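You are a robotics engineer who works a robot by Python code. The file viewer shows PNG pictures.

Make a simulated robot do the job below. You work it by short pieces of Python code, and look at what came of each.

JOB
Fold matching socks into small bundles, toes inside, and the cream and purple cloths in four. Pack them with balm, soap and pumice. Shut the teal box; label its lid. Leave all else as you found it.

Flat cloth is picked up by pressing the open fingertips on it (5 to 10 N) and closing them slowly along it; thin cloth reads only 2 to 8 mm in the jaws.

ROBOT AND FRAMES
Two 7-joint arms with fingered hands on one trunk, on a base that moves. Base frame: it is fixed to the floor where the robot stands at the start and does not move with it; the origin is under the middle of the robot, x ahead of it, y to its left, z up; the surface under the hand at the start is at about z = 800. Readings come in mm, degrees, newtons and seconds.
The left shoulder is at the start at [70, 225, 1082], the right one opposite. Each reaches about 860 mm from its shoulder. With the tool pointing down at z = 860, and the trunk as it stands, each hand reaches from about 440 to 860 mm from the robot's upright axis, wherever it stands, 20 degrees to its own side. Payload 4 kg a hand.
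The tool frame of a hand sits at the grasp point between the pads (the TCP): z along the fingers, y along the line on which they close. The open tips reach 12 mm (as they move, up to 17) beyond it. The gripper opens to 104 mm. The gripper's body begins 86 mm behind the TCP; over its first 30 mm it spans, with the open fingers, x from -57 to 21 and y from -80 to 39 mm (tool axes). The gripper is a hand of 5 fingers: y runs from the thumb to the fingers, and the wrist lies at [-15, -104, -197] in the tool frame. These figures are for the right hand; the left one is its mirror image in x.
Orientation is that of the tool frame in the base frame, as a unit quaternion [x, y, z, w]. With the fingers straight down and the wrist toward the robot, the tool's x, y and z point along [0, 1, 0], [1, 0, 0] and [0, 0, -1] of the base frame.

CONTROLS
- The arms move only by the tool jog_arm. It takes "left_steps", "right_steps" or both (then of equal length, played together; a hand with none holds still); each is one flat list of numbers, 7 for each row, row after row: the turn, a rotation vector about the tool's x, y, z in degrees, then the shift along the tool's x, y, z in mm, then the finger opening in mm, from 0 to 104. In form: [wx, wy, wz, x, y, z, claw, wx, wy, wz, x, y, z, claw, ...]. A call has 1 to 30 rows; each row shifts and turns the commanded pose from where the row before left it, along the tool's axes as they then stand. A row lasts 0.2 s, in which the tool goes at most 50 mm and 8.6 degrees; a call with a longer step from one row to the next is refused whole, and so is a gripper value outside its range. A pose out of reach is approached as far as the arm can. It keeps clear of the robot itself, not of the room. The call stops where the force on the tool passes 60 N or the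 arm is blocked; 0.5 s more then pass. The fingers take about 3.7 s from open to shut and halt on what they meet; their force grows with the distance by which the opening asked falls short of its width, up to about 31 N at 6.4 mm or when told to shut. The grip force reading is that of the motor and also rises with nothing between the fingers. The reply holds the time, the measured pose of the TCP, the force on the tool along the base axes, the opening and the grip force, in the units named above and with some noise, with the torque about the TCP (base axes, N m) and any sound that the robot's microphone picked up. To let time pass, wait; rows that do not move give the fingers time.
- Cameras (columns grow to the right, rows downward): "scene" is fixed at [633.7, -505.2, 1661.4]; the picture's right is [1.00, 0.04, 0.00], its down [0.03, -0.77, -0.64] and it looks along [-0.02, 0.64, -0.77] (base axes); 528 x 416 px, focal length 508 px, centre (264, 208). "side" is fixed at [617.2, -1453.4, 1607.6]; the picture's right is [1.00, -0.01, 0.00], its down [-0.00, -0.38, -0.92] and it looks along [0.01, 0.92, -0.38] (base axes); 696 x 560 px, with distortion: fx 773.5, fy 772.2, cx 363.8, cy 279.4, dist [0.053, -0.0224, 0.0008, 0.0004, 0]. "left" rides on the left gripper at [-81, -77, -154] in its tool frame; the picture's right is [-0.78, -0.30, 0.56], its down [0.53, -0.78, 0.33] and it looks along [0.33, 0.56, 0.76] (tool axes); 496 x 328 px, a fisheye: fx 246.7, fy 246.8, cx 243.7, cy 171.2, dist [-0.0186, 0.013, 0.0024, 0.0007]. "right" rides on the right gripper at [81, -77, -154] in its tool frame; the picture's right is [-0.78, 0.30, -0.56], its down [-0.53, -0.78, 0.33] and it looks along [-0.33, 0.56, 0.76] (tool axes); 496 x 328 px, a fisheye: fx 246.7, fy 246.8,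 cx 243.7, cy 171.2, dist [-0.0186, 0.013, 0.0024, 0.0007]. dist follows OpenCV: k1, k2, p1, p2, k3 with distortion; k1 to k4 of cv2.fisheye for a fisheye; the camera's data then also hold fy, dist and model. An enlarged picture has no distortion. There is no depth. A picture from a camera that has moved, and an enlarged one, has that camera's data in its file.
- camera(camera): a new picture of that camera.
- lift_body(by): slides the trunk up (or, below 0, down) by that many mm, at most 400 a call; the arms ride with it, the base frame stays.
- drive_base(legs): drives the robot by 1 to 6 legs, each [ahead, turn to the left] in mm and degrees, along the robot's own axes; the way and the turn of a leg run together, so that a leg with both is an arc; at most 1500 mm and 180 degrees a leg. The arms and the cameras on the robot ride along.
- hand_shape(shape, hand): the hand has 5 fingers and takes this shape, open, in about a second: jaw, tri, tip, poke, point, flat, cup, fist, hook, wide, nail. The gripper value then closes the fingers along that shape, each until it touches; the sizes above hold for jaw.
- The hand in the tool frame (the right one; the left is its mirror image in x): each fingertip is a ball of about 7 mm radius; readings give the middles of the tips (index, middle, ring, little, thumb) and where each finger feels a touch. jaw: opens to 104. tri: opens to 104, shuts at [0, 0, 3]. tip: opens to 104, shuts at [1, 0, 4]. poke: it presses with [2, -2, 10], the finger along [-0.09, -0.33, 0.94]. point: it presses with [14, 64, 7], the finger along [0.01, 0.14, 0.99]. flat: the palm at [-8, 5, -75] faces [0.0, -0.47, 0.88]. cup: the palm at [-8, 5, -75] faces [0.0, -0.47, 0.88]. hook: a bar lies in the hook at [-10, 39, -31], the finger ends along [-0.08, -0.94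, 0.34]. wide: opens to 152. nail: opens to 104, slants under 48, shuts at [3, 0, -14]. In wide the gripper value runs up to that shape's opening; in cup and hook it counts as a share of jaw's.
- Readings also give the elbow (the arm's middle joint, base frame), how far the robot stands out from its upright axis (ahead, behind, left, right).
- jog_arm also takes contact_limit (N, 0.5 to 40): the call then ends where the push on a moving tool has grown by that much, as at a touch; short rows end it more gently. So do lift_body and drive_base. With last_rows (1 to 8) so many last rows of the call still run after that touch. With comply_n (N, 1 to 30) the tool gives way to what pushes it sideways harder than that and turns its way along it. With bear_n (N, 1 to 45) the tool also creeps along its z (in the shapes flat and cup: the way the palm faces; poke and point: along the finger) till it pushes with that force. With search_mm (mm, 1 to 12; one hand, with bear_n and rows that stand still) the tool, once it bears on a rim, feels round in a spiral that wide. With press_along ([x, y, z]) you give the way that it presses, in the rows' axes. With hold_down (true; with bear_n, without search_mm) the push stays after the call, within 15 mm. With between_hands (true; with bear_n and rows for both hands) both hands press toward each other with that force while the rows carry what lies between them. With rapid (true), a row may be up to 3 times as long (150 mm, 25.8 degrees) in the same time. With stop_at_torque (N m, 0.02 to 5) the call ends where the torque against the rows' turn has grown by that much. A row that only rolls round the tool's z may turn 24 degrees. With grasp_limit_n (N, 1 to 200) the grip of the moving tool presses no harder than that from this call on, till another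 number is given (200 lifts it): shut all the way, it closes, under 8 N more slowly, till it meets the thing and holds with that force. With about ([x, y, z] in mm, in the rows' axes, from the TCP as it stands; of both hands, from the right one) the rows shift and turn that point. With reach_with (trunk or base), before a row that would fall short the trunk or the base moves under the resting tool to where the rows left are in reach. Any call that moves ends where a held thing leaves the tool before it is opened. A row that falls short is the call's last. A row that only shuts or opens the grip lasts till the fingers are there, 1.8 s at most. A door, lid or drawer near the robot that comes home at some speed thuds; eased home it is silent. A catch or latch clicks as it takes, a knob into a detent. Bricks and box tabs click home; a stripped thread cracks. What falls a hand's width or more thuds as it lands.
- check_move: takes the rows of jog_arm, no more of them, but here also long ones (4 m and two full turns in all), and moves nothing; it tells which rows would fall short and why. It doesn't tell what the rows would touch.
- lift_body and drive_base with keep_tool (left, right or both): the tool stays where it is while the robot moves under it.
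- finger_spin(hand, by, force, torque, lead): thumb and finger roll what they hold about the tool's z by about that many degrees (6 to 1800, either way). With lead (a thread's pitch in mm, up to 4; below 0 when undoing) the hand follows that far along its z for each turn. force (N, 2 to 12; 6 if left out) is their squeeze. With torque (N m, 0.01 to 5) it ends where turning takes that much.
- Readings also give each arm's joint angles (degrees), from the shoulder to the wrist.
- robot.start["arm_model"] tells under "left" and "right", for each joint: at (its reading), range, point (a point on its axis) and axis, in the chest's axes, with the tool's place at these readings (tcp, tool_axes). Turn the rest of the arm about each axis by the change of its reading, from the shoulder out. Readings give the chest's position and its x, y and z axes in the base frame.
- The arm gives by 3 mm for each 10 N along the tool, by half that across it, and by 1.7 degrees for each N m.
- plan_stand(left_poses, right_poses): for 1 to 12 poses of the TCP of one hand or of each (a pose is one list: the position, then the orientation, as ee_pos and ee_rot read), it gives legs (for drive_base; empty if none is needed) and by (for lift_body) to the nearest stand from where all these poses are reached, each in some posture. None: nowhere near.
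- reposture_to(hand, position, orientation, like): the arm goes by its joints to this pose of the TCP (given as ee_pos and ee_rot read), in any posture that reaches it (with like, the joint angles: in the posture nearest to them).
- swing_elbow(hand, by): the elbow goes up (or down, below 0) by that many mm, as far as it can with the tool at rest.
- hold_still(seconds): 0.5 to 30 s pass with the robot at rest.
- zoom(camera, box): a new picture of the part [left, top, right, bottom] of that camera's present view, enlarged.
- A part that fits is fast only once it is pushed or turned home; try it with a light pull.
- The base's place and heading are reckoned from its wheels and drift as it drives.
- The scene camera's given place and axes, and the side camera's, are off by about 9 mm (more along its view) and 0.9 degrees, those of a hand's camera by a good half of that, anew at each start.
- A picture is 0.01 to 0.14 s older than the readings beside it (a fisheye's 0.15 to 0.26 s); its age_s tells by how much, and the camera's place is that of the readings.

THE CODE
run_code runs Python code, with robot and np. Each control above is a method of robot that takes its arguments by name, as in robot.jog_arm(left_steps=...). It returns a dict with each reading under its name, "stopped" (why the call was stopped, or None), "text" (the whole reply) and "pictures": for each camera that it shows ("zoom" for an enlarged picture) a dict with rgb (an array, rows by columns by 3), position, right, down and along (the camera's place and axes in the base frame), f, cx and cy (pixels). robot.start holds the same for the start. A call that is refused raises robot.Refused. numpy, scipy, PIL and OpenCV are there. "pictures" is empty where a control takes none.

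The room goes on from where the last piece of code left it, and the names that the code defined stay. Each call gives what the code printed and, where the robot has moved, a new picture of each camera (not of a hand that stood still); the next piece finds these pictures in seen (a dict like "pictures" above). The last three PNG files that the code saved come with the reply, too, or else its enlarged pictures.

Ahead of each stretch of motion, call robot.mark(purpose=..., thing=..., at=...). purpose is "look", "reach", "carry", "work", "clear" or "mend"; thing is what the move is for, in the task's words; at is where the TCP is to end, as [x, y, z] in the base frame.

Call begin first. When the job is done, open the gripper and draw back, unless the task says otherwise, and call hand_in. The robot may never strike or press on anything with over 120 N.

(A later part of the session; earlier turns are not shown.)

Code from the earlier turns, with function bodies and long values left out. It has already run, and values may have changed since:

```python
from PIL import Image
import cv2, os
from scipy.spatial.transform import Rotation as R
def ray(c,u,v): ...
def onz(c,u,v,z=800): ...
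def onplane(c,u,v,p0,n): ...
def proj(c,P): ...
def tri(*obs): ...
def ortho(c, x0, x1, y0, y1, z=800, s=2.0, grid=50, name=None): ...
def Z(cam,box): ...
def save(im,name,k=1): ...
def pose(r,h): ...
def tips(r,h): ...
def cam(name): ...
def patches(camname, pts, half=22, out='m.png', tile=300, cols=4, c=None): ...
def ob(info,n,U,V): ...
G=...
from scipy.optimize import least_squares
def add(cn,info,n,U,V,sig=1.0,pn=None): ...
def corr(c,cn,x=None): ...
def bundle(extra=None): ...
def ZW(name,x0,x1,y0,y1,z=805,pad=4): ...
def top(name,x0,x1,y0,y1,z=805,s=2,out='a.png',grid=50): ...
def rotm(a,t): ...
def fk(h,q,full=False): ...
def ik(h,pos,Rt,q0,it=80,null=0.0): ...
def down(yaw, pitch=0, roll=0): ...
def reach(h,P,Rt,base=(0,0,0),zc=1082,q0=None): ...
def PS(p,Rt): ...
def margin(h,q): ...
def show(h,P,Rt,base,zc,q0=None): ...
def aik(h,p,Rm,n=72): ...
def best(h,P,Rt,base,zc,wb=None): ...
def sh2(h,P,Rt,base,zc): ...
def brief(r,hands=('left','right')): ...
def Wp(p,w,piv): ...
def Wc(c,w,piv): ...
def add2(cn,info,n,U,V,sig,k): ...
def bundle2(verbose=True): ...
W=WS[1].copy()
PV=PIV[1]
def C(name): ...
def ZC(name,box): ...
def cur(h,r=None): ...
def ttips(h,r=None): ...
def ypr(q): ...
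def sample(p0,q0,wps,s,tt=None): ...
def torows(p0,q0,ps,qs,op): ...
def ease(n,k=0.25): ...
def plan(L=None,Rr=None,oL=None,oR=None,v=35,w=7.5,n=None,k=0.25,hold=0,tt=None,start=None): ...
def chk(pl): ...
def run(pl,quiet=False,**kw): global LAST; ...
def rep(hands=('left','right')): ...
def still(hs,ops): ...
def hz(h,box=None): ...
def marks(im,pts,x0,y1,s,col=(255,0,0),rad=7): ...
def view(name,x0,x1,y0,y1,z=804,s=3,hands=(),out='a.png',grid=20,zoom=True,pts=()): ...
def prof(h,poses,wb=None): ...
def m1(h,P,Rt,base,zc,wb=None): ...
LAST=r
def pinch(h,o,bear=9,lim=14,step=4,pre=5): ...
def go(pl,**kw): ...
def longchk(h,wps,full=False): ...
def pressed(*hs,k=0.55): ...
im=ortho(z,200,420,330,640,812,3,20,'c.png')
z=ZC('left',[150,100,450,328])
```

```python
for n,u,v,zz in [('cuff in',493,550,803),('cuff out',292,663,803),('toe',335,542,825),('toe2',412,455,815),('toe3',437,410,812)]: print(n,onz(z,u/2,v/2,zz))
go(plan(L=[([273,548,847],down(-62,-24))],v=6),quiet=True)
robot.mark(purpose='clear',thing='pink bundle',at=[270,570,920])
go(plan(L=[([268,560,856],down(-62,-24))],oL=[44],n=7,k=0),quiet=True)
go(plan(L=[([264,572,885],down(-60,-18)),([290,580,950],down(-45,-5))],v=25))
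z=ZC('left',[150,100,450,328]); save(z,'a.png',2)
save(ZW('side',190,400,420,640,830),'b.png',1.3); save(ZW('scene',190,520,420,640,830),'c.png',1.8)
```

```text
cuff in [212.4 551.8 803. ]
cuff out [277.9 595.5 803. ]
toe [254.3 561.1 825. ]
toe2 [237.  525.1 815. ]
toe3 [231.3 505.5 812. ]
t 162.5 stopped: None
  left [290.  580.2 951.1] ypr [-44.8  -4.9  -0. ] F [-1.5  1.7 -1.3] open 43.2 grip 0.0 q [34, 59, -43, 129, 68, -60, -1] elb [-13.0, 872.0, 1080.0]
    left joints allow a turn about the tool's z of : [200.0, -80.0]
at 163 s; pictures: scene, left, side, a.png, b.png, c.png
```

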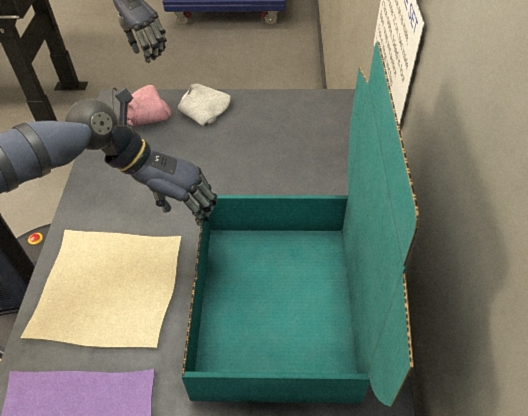

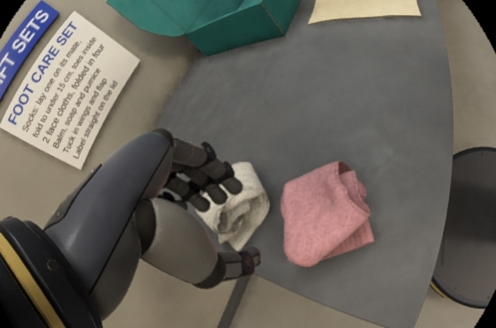

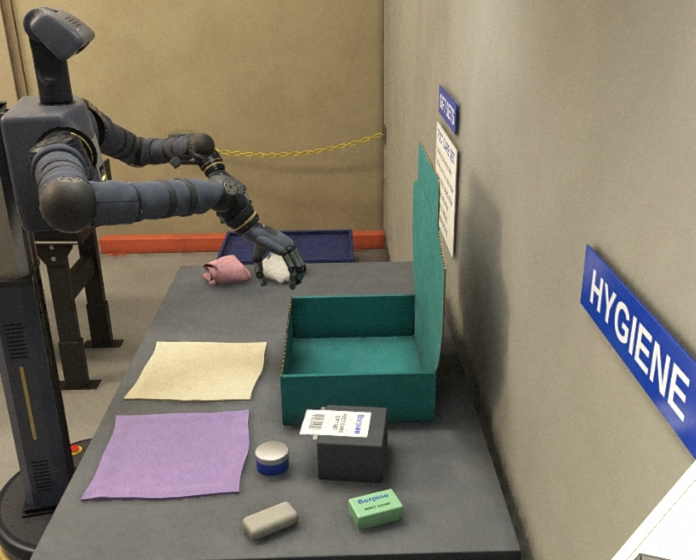

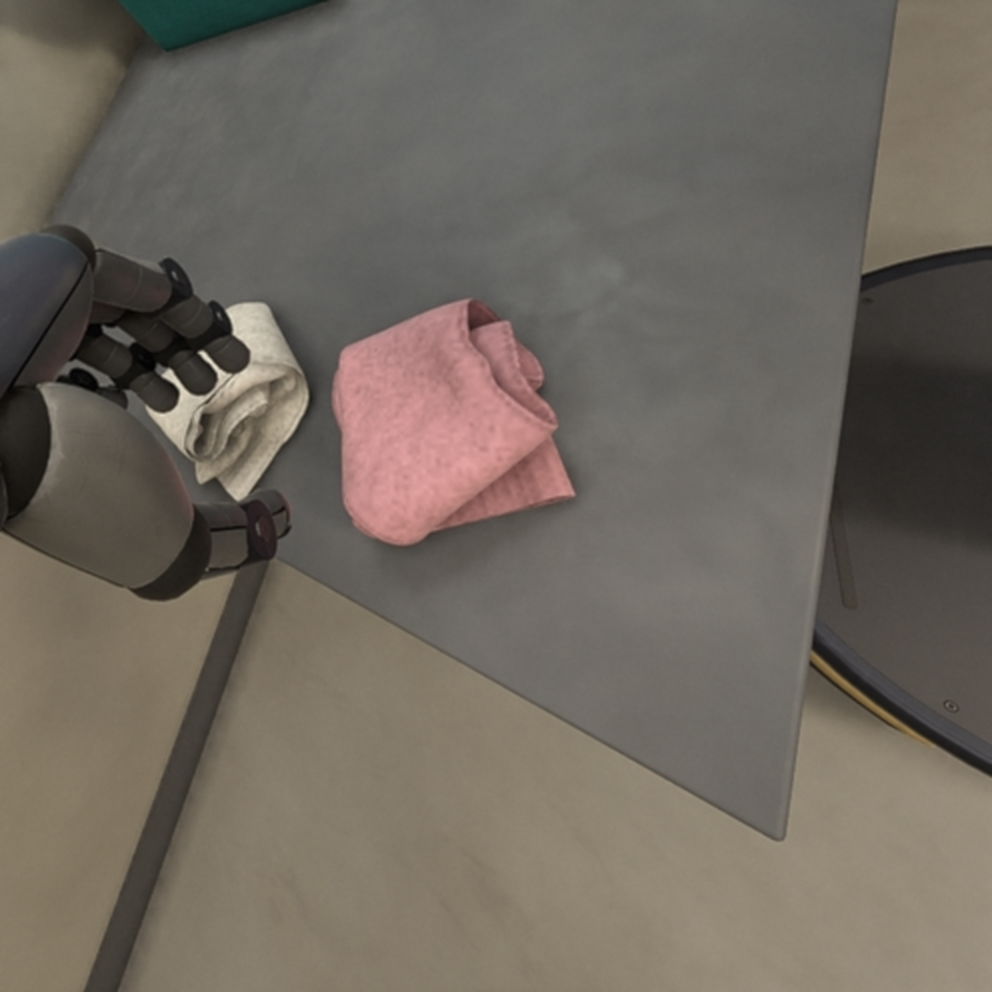

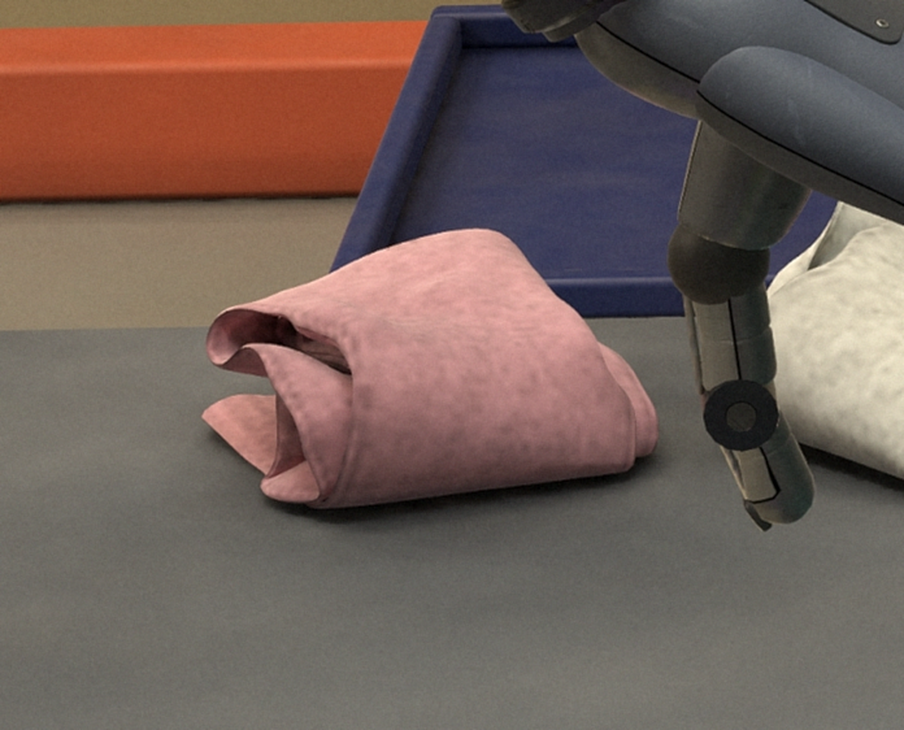

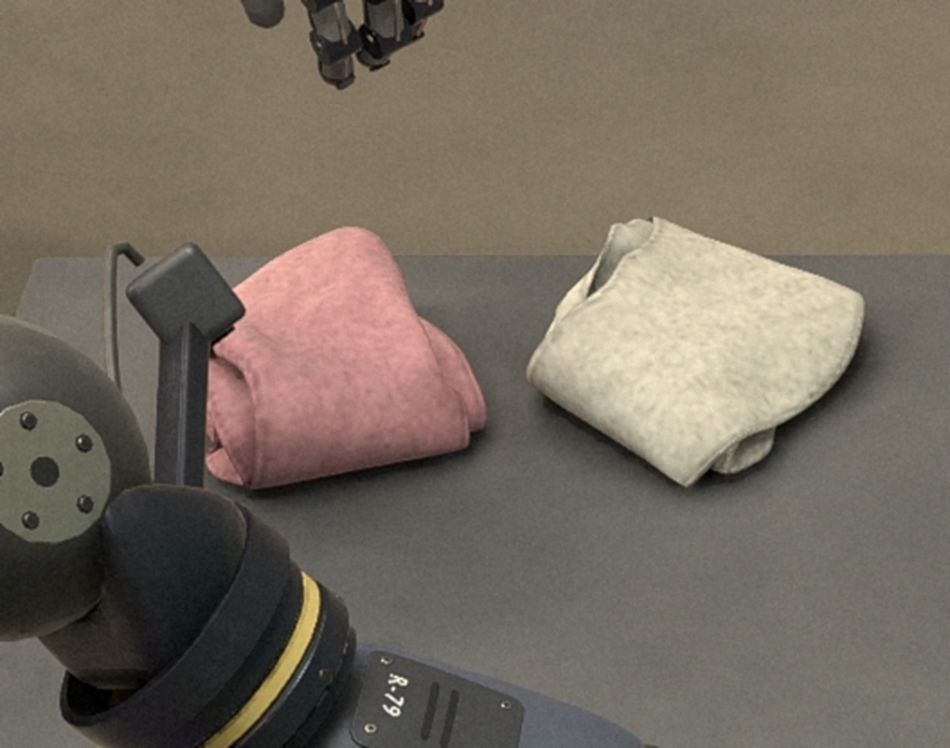

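```python
def best2(h,P,Rt,base,zc,wb,j7=(-180,180),j5=(-180,180)):
    Rb=R.from_euler('z',base[2],degrees=True); o=np.array([base[0],base[1],zc])
    r=aik(h,Rb.inv().apply(np.array(P,float)-o),(Rb.inv()*Rt).as_matrix())
    if r is None: return None
    A,Wr=r; s=1 if h=='left' else -1
    ok=(A[:,11]==0)&(A[:,9]+zc>920)&((s*A[:,8]>240)|(A[:,7]>230))&(A[:,12]==wb)&(A[:,6]>j7[0])&(A[:,6]<j7[1])&(A[:,4]>j5[0])&(A[:,4]<j5[1])&(A[:,9]<60)
    if not ok.any(): return None
    A=A[ok]; return A[A[:,10].argmax()]
def m2(h,P,Rt,base,zc,flip=False):
    b=best2(h,P,Rt,base,zc,0,j5=(-60,180)) if (h=='left' or flip) else best2(h,P,Rt,base,zc,1,j7=(-180,90),j5=(-180,0))
    return -99 if b is None else int(round(b[10]))
cases=[('left',[185,124,812],down(-5,-3,-4)),('right',[178,-85,812],down(5,-3,4)),('left',[400,114,825],down(0,20,-8)),('right',[395,-95,825],down(0,20,8)),
       ('left',[360,115,812],down(-90)),('left',[355,-85,830],down(-90,20)),
       ('left',[185,-186,812],down(-5,-3,-4)),('right',[193,-393,812],down(5,-3,4)),('left',[395,-176,825],down(0,20,-8)),('right',[405,-384,825],down(0,20,8)),
       ('right',[370,-390,812],down(90)),('right',[360,-190,830],down(90,20)),('right',[360,-175,812],down(-90)),('right',[370,-375,830],down(-90,20)),('left',[360,-175,812],down(-90)),('left',[370,-375,830],down(-90,20))]
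for base in [(-170,-20,0),(-170,-20,-20),(-170,-80,0),(-170,-135,0),(-120,-80,0)]:
    for zc in (1150,1220):
        for fl in (False,True): print(base,zc,'flip' if fl else '    ',' '.join('%3d'%m2(h,P,Rt,base,zc,fl) for h,P,Rt in cases))
```

```text
(-170, -20, 0) 1150       -1   3  50  50  57  29  15  12  15  17  44 -99  21  34  24 -99
(-170, -20, 0) 1150 flip  -1   3  50  50  57  29  15  12  15  54  40  48  12  34  24 -99
(-170, -20, 0) 1220        9  -1  53  48  58  27  19  19  12  15  47 -15  23  37  21 -99
(-170, -20, 0) 1220 flip   9  13  53  51  58  27  19  21  12  60  41  52  14  37  21 -99
(-170, -20, -20) 1150      -11  12  36  22  41  50  23  23  45   6  26 -99  12  35  55 -99
(-170, -20, -20) 1150 flip -11  16  36  22  41  50  23  23  45  46  26  30  12  35  55 -99
(-170, -20, -20) 1220        1   4  42  19  48  53  23  24  44   1 -99 -15  11  39  52 -99
(-170, -20, -20) 1220 flip   1  24  42  19  48  53  23  30  44  42 -99  28  11  39  52 -99
(-170, -80, 0) 1150       -1  10  51  44  52  38  20   6  26  29  37 -99  21  32  34 -99
(-170, -80, 0) 1150 flip  -1  10  51  44  52  38  20   6  26  54  44  49  11  32  34 -99
(-170, -80, 0) 1220        8   7  57  42  56  37  23  14  24  28  52 -99  23  36  32 -99
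(-170, -80, 0) 1220 flip   8  18  57  42  56  37  23  15  24  59  48  52  12  34  32 -99
(-170, -135, 0) 1150        1  18  53  35  50  47  19   2  35  38  20 -99  19  31  43 -99
(-170, -135, 0) 1150 flip   1  18  53  35  50  47  19   2  35  53  48  47  12  28  43 -99
(-170, -135, 0) 1220       10  13  57  33  52  45  26   5  33  38  37 -99  18  35  40 -99
(-170, -135, 0) 1220 flip  10  25  57  33  52  45  26  11  33  57  51  45  13  28  40 -99
(-120, -80, 0) 1150       -8   5  41  47  47  42  15   0  29  35  25 -99  20  29  38 -99
(-120, -80, 0) 1150 flip  -8   5  41  47  47  42  15   0  29  47  47  45   2  28  38 -99
(-120, -80, 0) 1220        3   7  47  43  54  41  17   9  28  36  48 -99  23  35  36 -99
(-120, -80, 0) 1220 flip   3  14  47  46  54  41  17   9  28  52  51  50   5  29  36 -99
at 163 s; pictures: none, as the robot has not moved
```

```python
robot.mark(purpose='reach',thing='cream cloth',at=[185,124,812])
r=robot.drive_base(legs=[[0,61],[-438,0],[0,-73.6]]); LAST=r; rep(); print(r['robot x, y, heading'],r['chest position'])
G['creamNL']=[175,146,805.6];G['creamNR']=[166,-104,805.6];G['purpNL']=[174,-165,805.6];G['purpNR']=[183,-414,805.6]
Ia=patches('right',{k:G[k] for k in ['purpL','purpR','purpNR','frt']},out='t1.png',half=30,c=C('right'))
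Ib=patches('left',{k:G[k] for k in ['creamL','creamR','flt','creamNR']},out='t2.png',half=30,c=C('left'))
save(np.vstack([np.array(Image.open('t1.png')),np.array(Image.open('t2.png'))]),'a.png'); os.remove('t1.png'); os.remove('t2.png')
```

```text
t 171.2 stopped: None
  left [205.8  64.6 950. ] ypr [-58.4  -4.9  -0. ] F [-0.2  1.2  0.8] open 43.2 grip 0.0 q [34, 59, -43, 129, 68, -60, -1] elb [-25.0, 420.0, 1080.0]
  right [ 258.7 -484.2  985. ] ypr [-13.6   0.1  -0.2] F [-1.  -2.1  1. ] open 46.1 grip 0.1 q [105, 85, -113, 121, -124, 60, -121] elb [-118.0, -632.0, 1225.0]
[-219.9, -79.9, -1.6] [-221.0, -76.8, 1220.6]
at 171 s; pictures: scene, right, left, side, a.png
```

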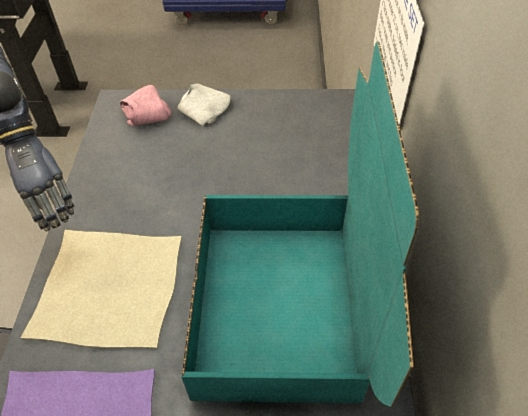

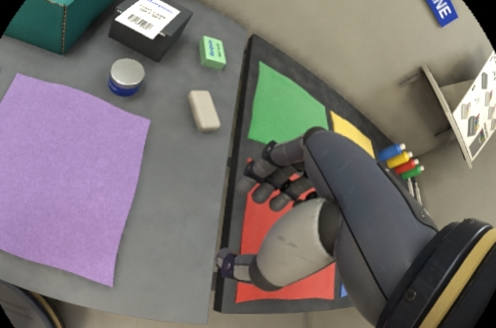

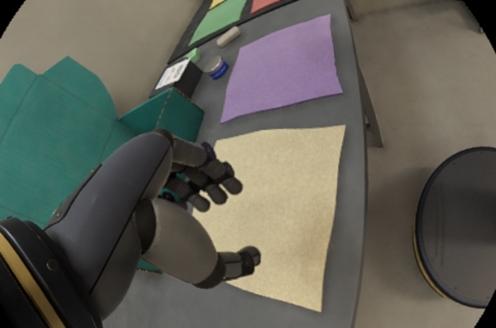

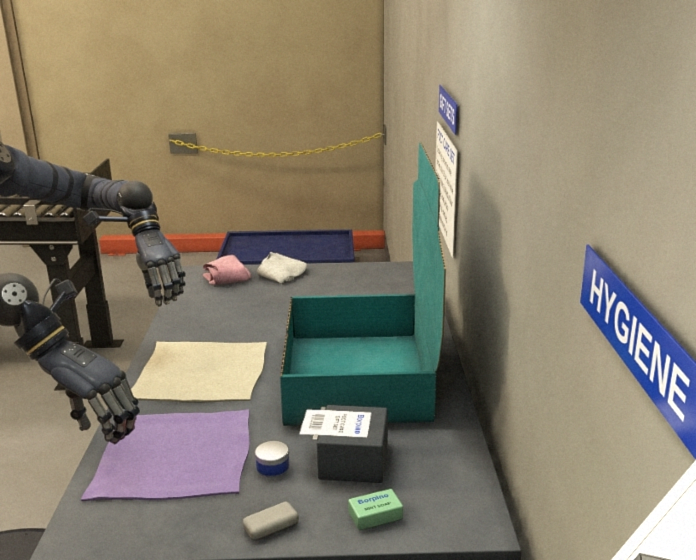

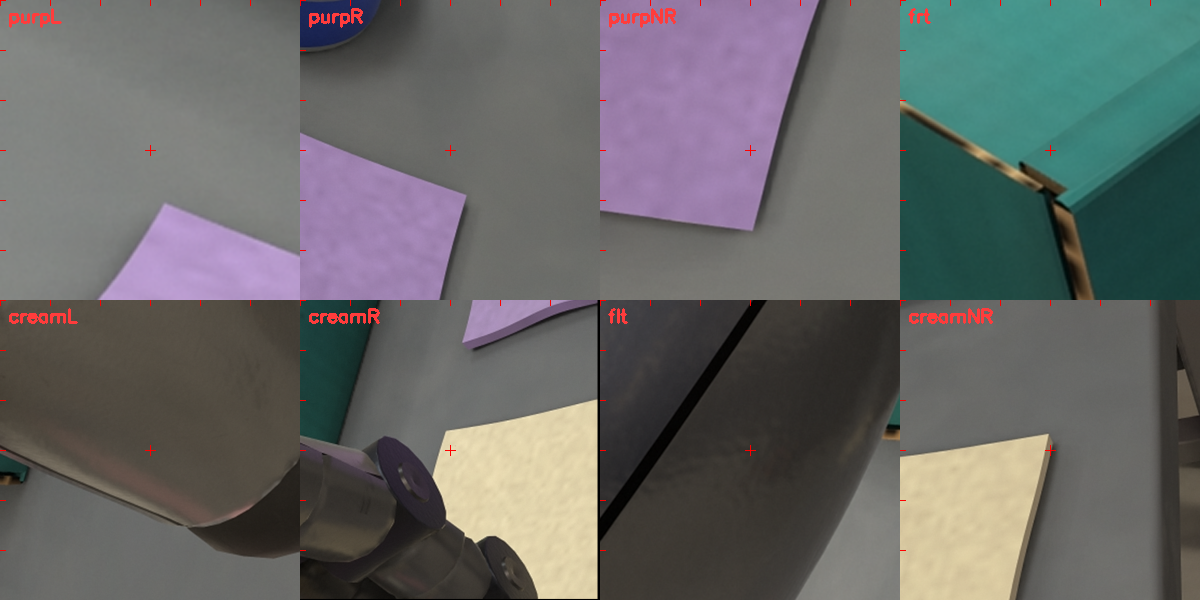

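```python
def fitW(obs):
    global W,PV
    b=LAST['robot x, y, heading']; piv=(b[0],b[1])
    def res(w):
        r=[]
        for cn,(z,u,v),P in obs:
            o,d=ray(Wc(corr(z,cn),w,piv),u,v); r+=list(np.cross(np.array(P)-o,d))
        return np.array(r)
    s=least_squares(res,np.zeros(3)); W=s.x; PV=piv
    print('W',np.round(W,2).tolist(),'res',np.linalg.norm(res(s.x).reshape(-1,3),axis=1))
fitW([('right',ob(Ia,'purpL',165,204),G['purpL']),('right',ob(Ia,'purpR',466,195),G['purpR']),('right',ob(Ia,'frt',1071,211),G['frt']),
      ('left',ob(Ib,'creamR',446,131),G['creamR']),('left',ob(Ib,'creamR',463,42),G['purpL'])])
def onzW(cn,o,z=805.6): 
    zc,u,v=o; return onz(Wc(corr(zc,cn),W,PV),u,v,z)
print('purpNR',onzW('right',ob(Ia,'purpNR',753,231)),'creamNR',onzW('left',ob(Ib,'creamNR',1049,134)))
view('scene',130,470,-200,180,z=805.6,s=2.5,out='a.png'); view('side',130,470,-450,-130,z=805.6,s=2.5,out='b.png'); view('left',130,470,-200,180,z=805.6,s=2.5,out='c.png',zoom=False);
```

```text
W [4.81, 3.0, 0.57] res [0.4 0.6 1.  0.5 2.3]
purpNR [ 182.4 -412.8  805.6] creamNR [ 166.1 -103.4  805.6]
at 171 s; pictures: a.png, b.png, c.png
```

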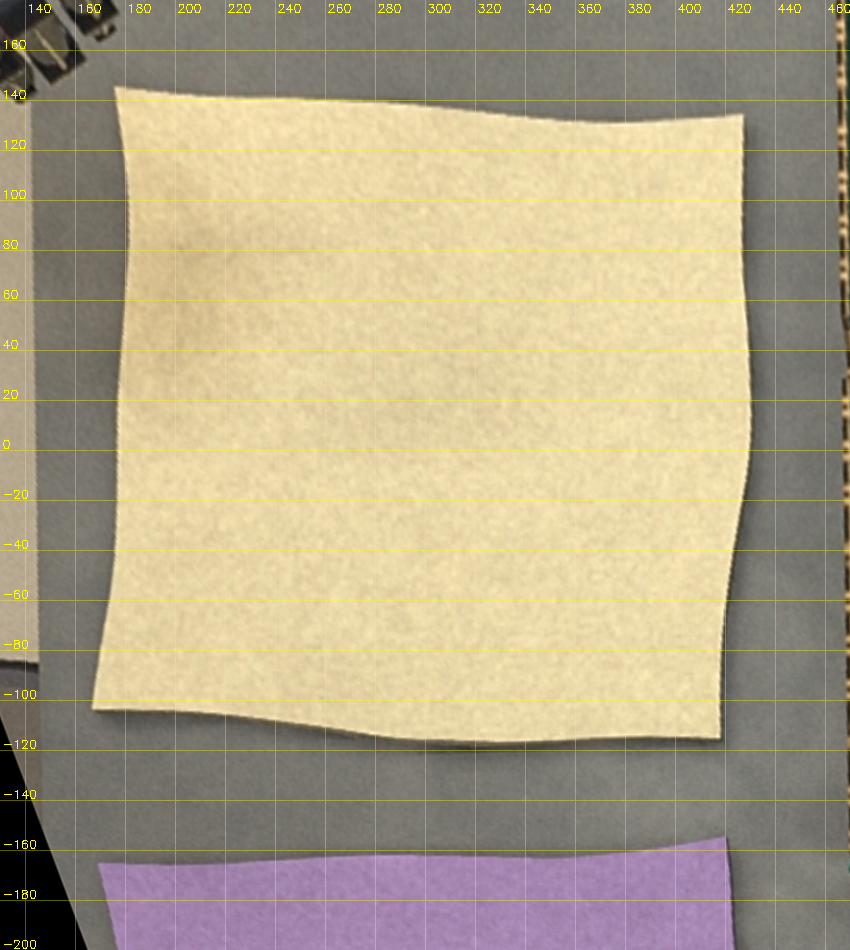

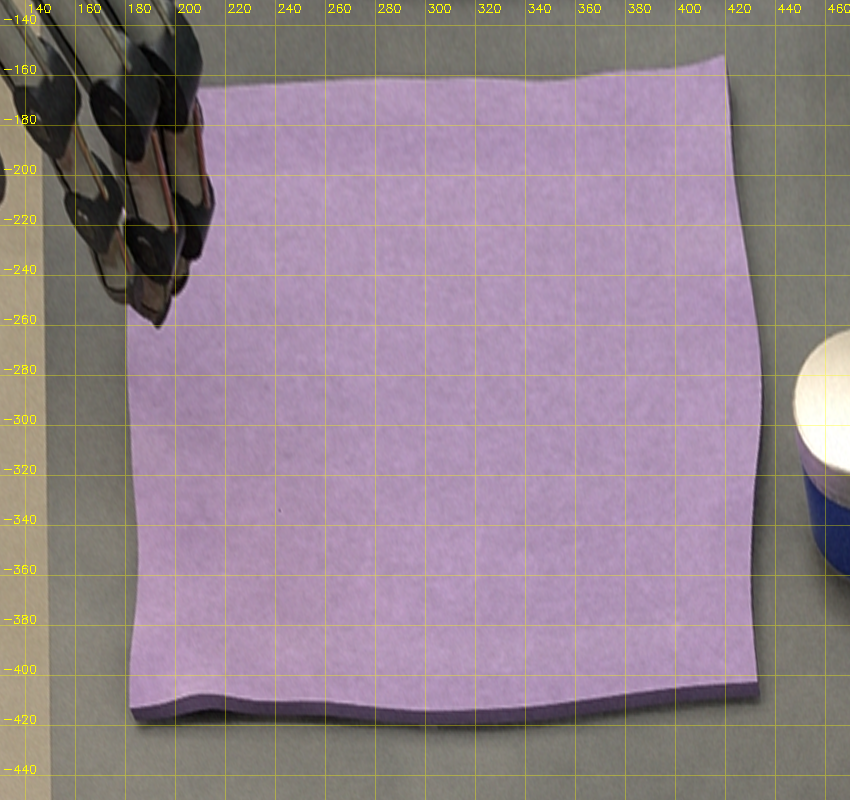

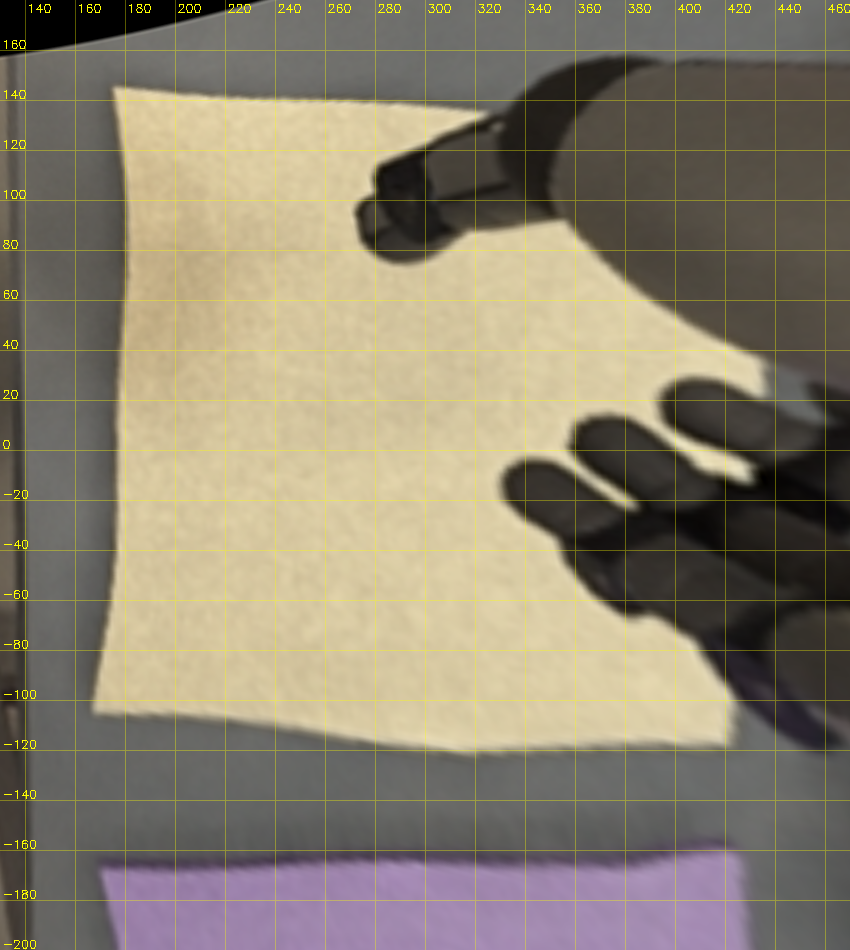

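```python
qL=down(-5,-3.5,-3); qR=down(5,-3.5,3)
pl=plan(L=[([200,118,900],down(-20,-3,-3)),([192,122,850],qL),([192,122,814],qL)],Rr=[([235,-200,930],down(0,-2,2)),([185,-85,855],qR),([183,-81,814],qR)],oL=30,oR=30,v=40,tt=[.5,.82,1])
go(pl); print(ttips('left'),ttips('right'))
```

```text
t 175.3 stopped: None
  left [192.1 122.1 814.5] ypr [-4.9 -3.6 -3. ] F [-0.7  0.3  4.6] open 29.5 grip 0.1 q [4, 53, -41, 129, 8, -64, 58] elb [-110.0, 400.0, 1013.0]
  right [183.5 -80.8 814.4] ypr [ 5.  -3.5  3.1] F [ 0.6 -1.7  2.5] open 31.0 grip 0.0 q [72, 19, -118, 119, -163, 82, -65] elb [141.0, -402.0, 1116.0]
    left joints allow a turn about the tool's z of : [270.0, -90.0]
    right joints allow a turn about the tool's z of : [320.0, -10.0]
[[214.2 113.4 812.3]
 [215.7 131.1 810.6]
 [216.5 148.1 812.8]
 [219.6 163.6 825.7]
 [169.3 124.  809.3]] [[ 203.6  -73.4  811.8]
 [ 206.5  -90.   810. ]
 [ 208.4 -105.6  814.1]
 [ 211.4 -122.   825.7]
 [ 160.6  -82.3  810.1]]
at 175 s; pictures: scene, right, left, side
```

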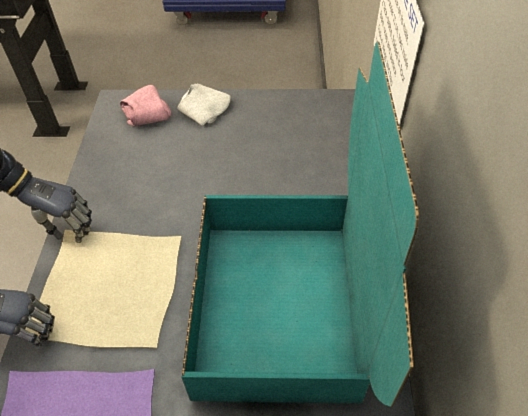

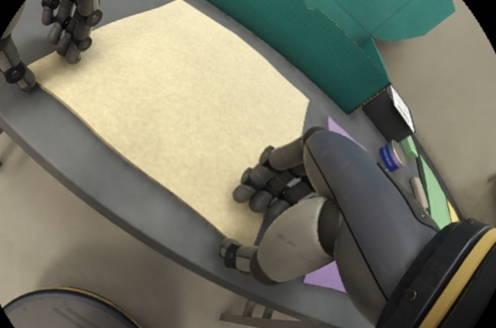

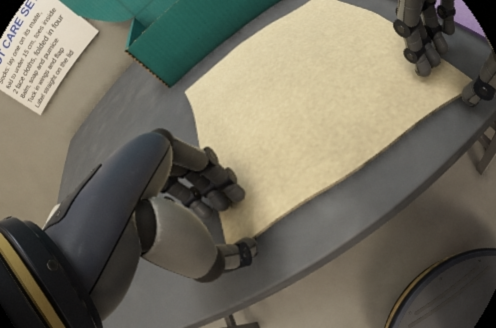

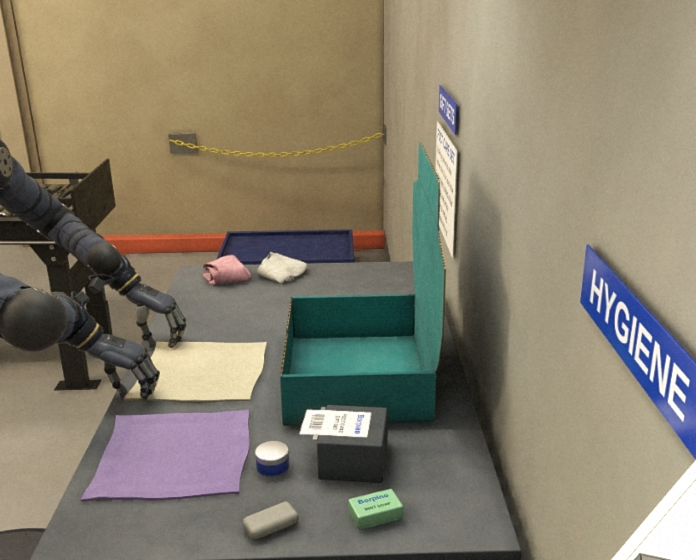

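```python
pinch(['left','right'],30,bear=8,pre=3)
print(LAST['left_fingertips'],LAST['right_fingertips'])
save(np.hstack([ZC('left',[170,140,330,310])['rgb'],ZC('right',[160,140,320,310])['rgb']]),'a.png',1.3)
save(ZW('side',140,260,-130,160,815),'b.png',1.3)
```

```text
t 178.8 stopped: None
  left [192.8 121.2 812.4] ypr [-4.9 -4.  -3. ] F [-0.6 -0.4  8.4] open 9.7 grip 13.9 q [4, 52, -41, 129, 8, -64, 58] elb [-111.0, 399.0, 1012.0]
  right [184.4 -80.1 813.2] ypr [ 5.  -3.9  3.2] F [ 0.4 -1.2  8.4] open 11.5 grip 13.8 q [72, 19, -118, 119, -164, 82, -65] elb [140.0, -401.0, 1115.0]
    left_mean force : [-0.56, -0.29, 7.26]
    right_mean force : [0.97, -1.14, 7.19]
    left joints allow a turn about the tool's z of : [270.0, -90.0]
    right joints allow a turn about the tool's z of : [320.0, -10.0]
[[-4.4, 10.3, 2.7], [10.9, 10.8, 1.8], [27.8, 5.7, 1.3], [41.9, 8.8, -12.1], [-0.1, -6.0, -0.7]] [[5.3, 11.2, 4.2], [-11.3, 12.0, 3.7], [-27.2, 6.9, -0.2], [-42.2, 10.3, -12.6], [0.6, -5.2, 0.3]]
at 179 s; pictures: scene, right, left, side, a.png, b.png
```

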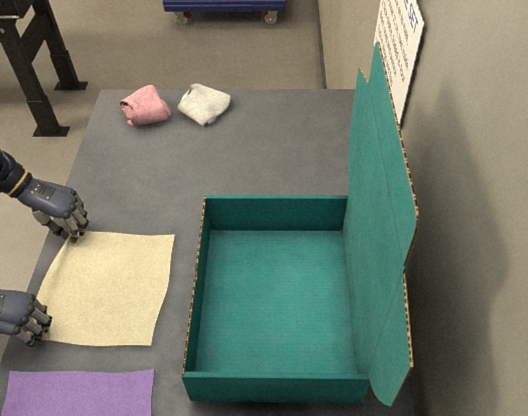

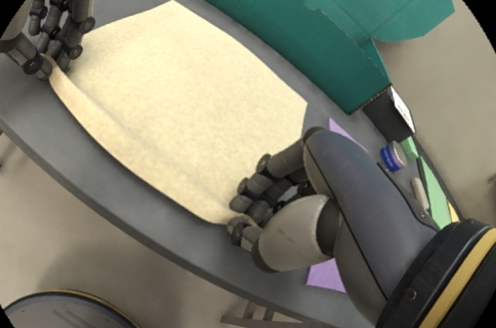

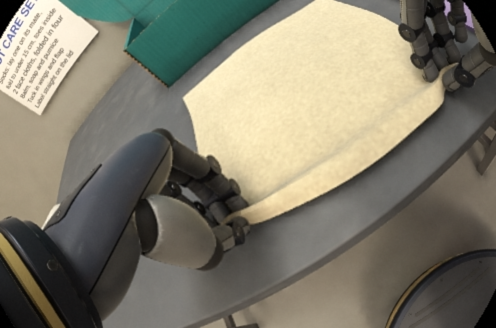

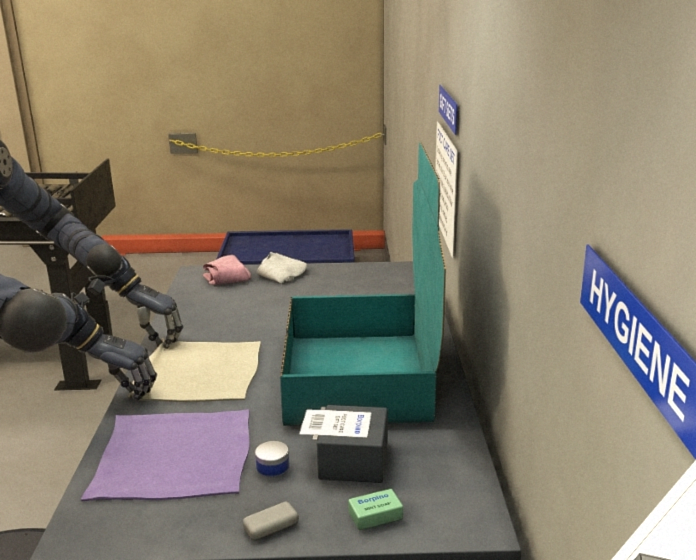

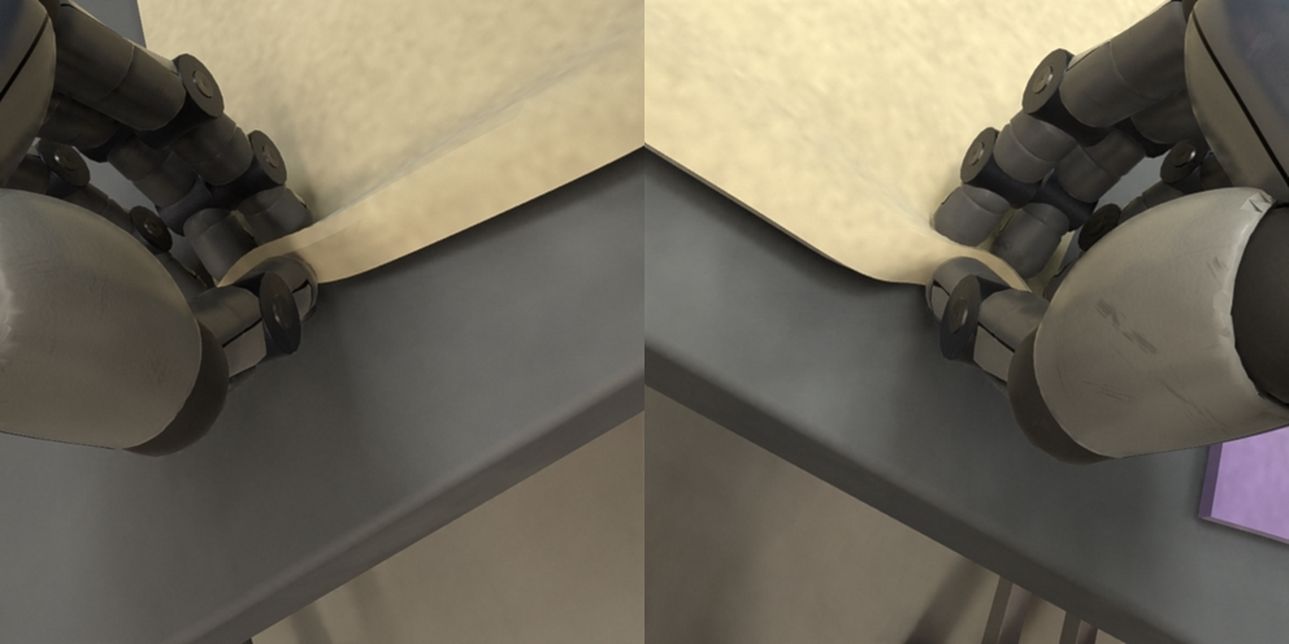

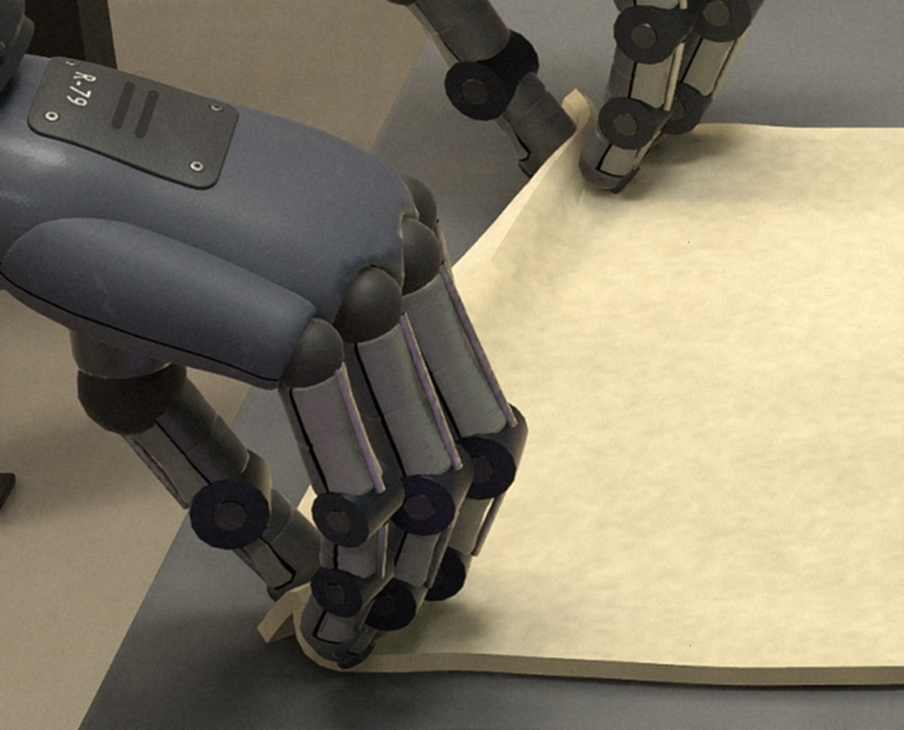

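```python
robot.mark(purpose='work',thing='cream cloth, first fold',at=[390,110,828])
def arcwps(p0,p1,yaw,roll,pit=(0,6,12,19,24),h=95,zend=830):
    p0=np.array(p0,float);p1=np.array(p1,float); out=[]
    for f,zf,pt in zip((0.04,0.22,0.5,0.8,1.0),(0.38,0.82,1.0,0.68,None),pit):
        p=p0+(p1-p0)*f; zz=zend if zf is None else 813+h*zf
        out.append(([p[0],p[1],zz],down(yaw if np.isscalar(yaw) else yaw[0]+(yaw[1]-yaw[0])*f,pt,roll)))
    return out
pl=plan(L=arcwps([193,121],[386,111],(-5,-3),-7),Rr=arcwps([184,-80],[377,-92],(5,3),7),v=16,start=pressed('left','right'),tt=[.14,.33,.55,.79,1])
go(pl)
view('scene',230,470,-160,180,z=808,s=2.5,out='a.png'); save(ZW('side',260,460,-130,160,820),'b.png',1.4)
save(np.hstack([ZC('left',[150,80,400,310])['rgb'],ZC('right',[90,80,340,310])['rgb']]),'c.png',1.3)
```

```text
t 184.6 stopped: None
  left [385.5 111.9 831.4] ypr [-2.8 24.4 -6.9] F [-0.3 -0.1  0.5] open 5.0 grip 14.3 q [47, 27, -44, 72, 47, -83, 28] elb [89.0, 276.0, 1028.0]
  right [376.6 -92.7 829.5] ypr [ 3.1 24.2  7. ] F [-1.3 -0.4  1.4] open 5.0 grip 14.2 q [78, 12, -102, 63, -102, 59, -124] elb [160.0, -360.0, 1147.0]
    left joints allow a turn about the tool's z of : [70.0, -90.0]
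    right joints allow a turn about the tool's z of : [60.0, -30.0]
at 185 s; pictures: scene, right, left, side, a.png, b.png, c.png
```

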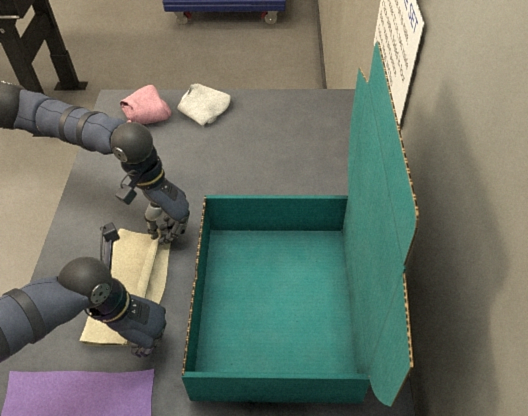

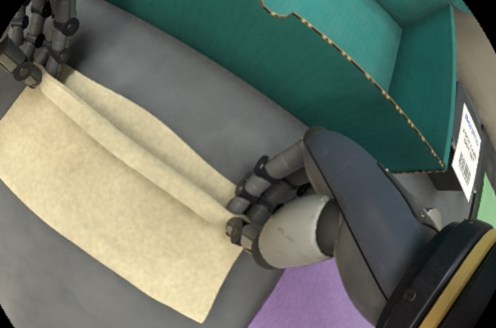

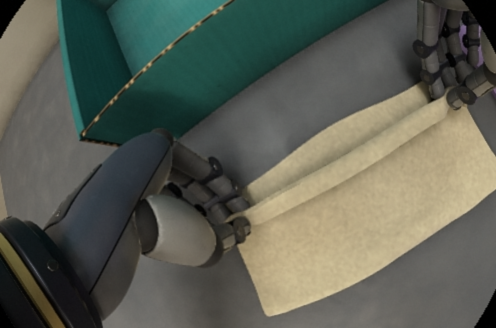

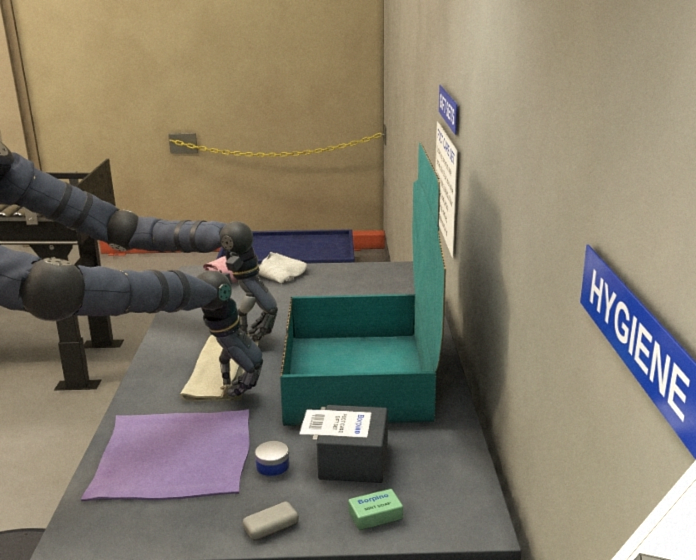

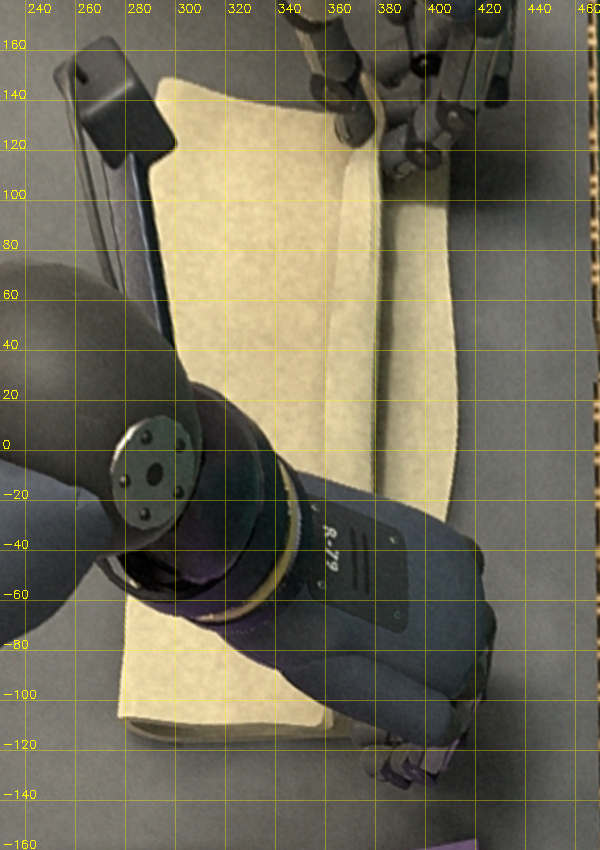

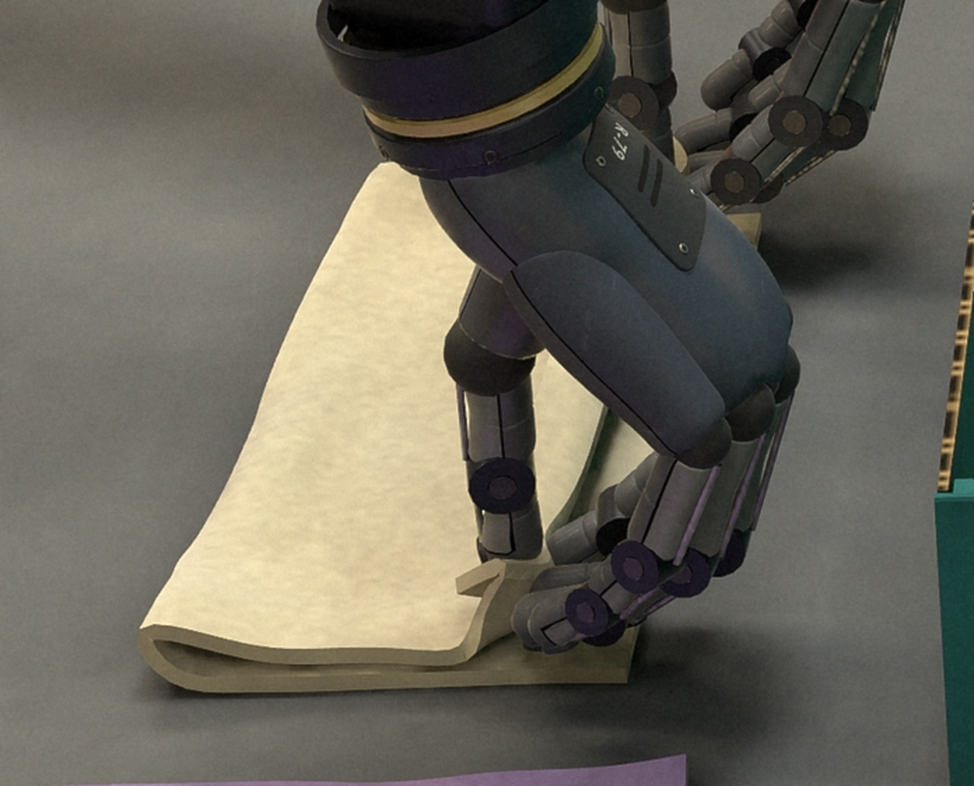

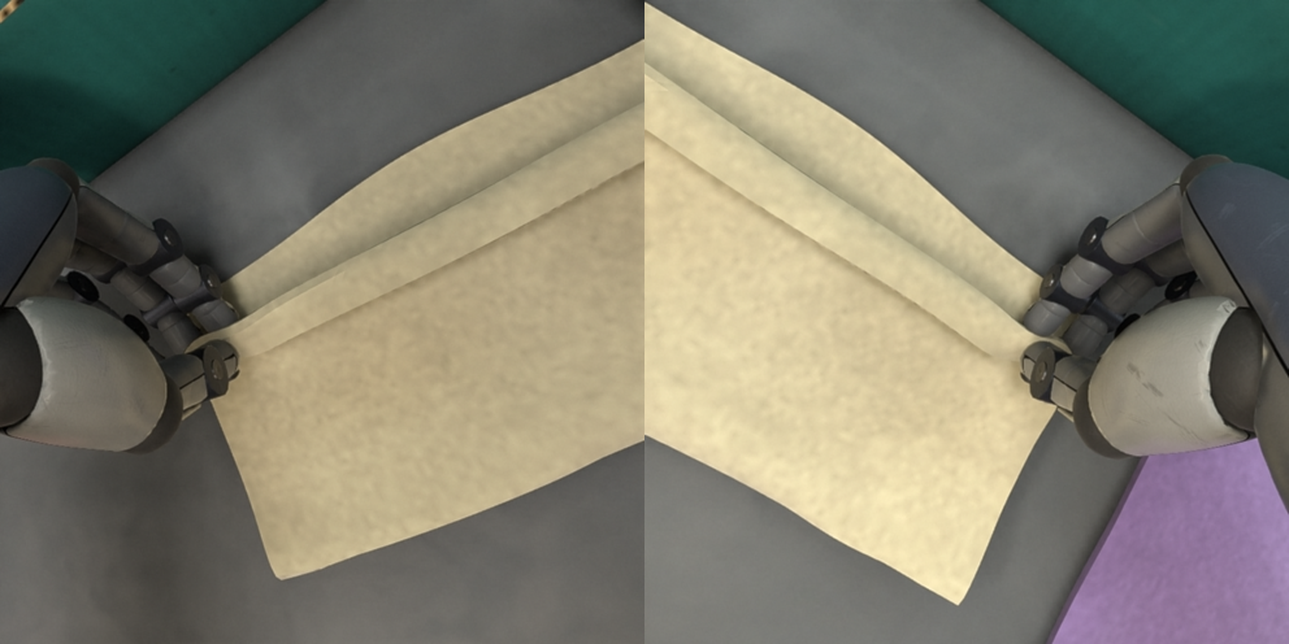

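```python
go(plan(L=[([389,111,826],down(-3,24,-7))],Rr=[([385,-94,826],down(3,24,7))],v=5),quiet=True)
robot.mark(purpose='clear',thing='cream cloth',at=[410,111,880])
go(plan(L=[([402,111,826],down(-3,14,-7))],Rr=[([398,-94,826],down(3,14,7))],oL=[26],oR=[26],n=6,k=0),quiet=True)
go(plan(L=[([418,111,832],down(-3,6,-7)),([412,115,880],down(-10,0,-5))],Rr=[([413,-94,832],down(3,6,7)),([400,-110,880],down(3,0,5))],v=14))
view('scene',230,470,-160,180,z=808,s=2.5,out='a.png'); save(ZW('side',260,460,-130,160,820),'b.png',1.4)
save(np.hstack([ZC('left',[150,80,450,328])['rgb'],ZC('right',[40,80,340,328])['rgb']]),'c.png',1.3)
```

```text
t 189.5 stopped: None
  left [412.  114.5 879.8] ypr [-9.6  0.4 -4.8] F [ 0.8  0.9 -2.5] open 27.0 grip 0.0 q [42, 35, -42, 90, 39, -67, 29] elb [56.0, 321.0, 1024.0]
  right [ 399.6 -110.4  880.2] ypr [ 3.  -0.1  5.3] F [-0.1 -0.4 -1.9] open 25.2 grip 0.0 q [83, 22, -106, 87, -134, 55, -97] elb [151.0, -415.0, 1178.0]
    left joints allow a turn about the tool's z of : [100.0, -90.0]
    right joints allow a turn about the tool's z of : [100.0, -30.0]
at 189 s; pictures: scene, right, left, side, a.png, b.png, c.png
```

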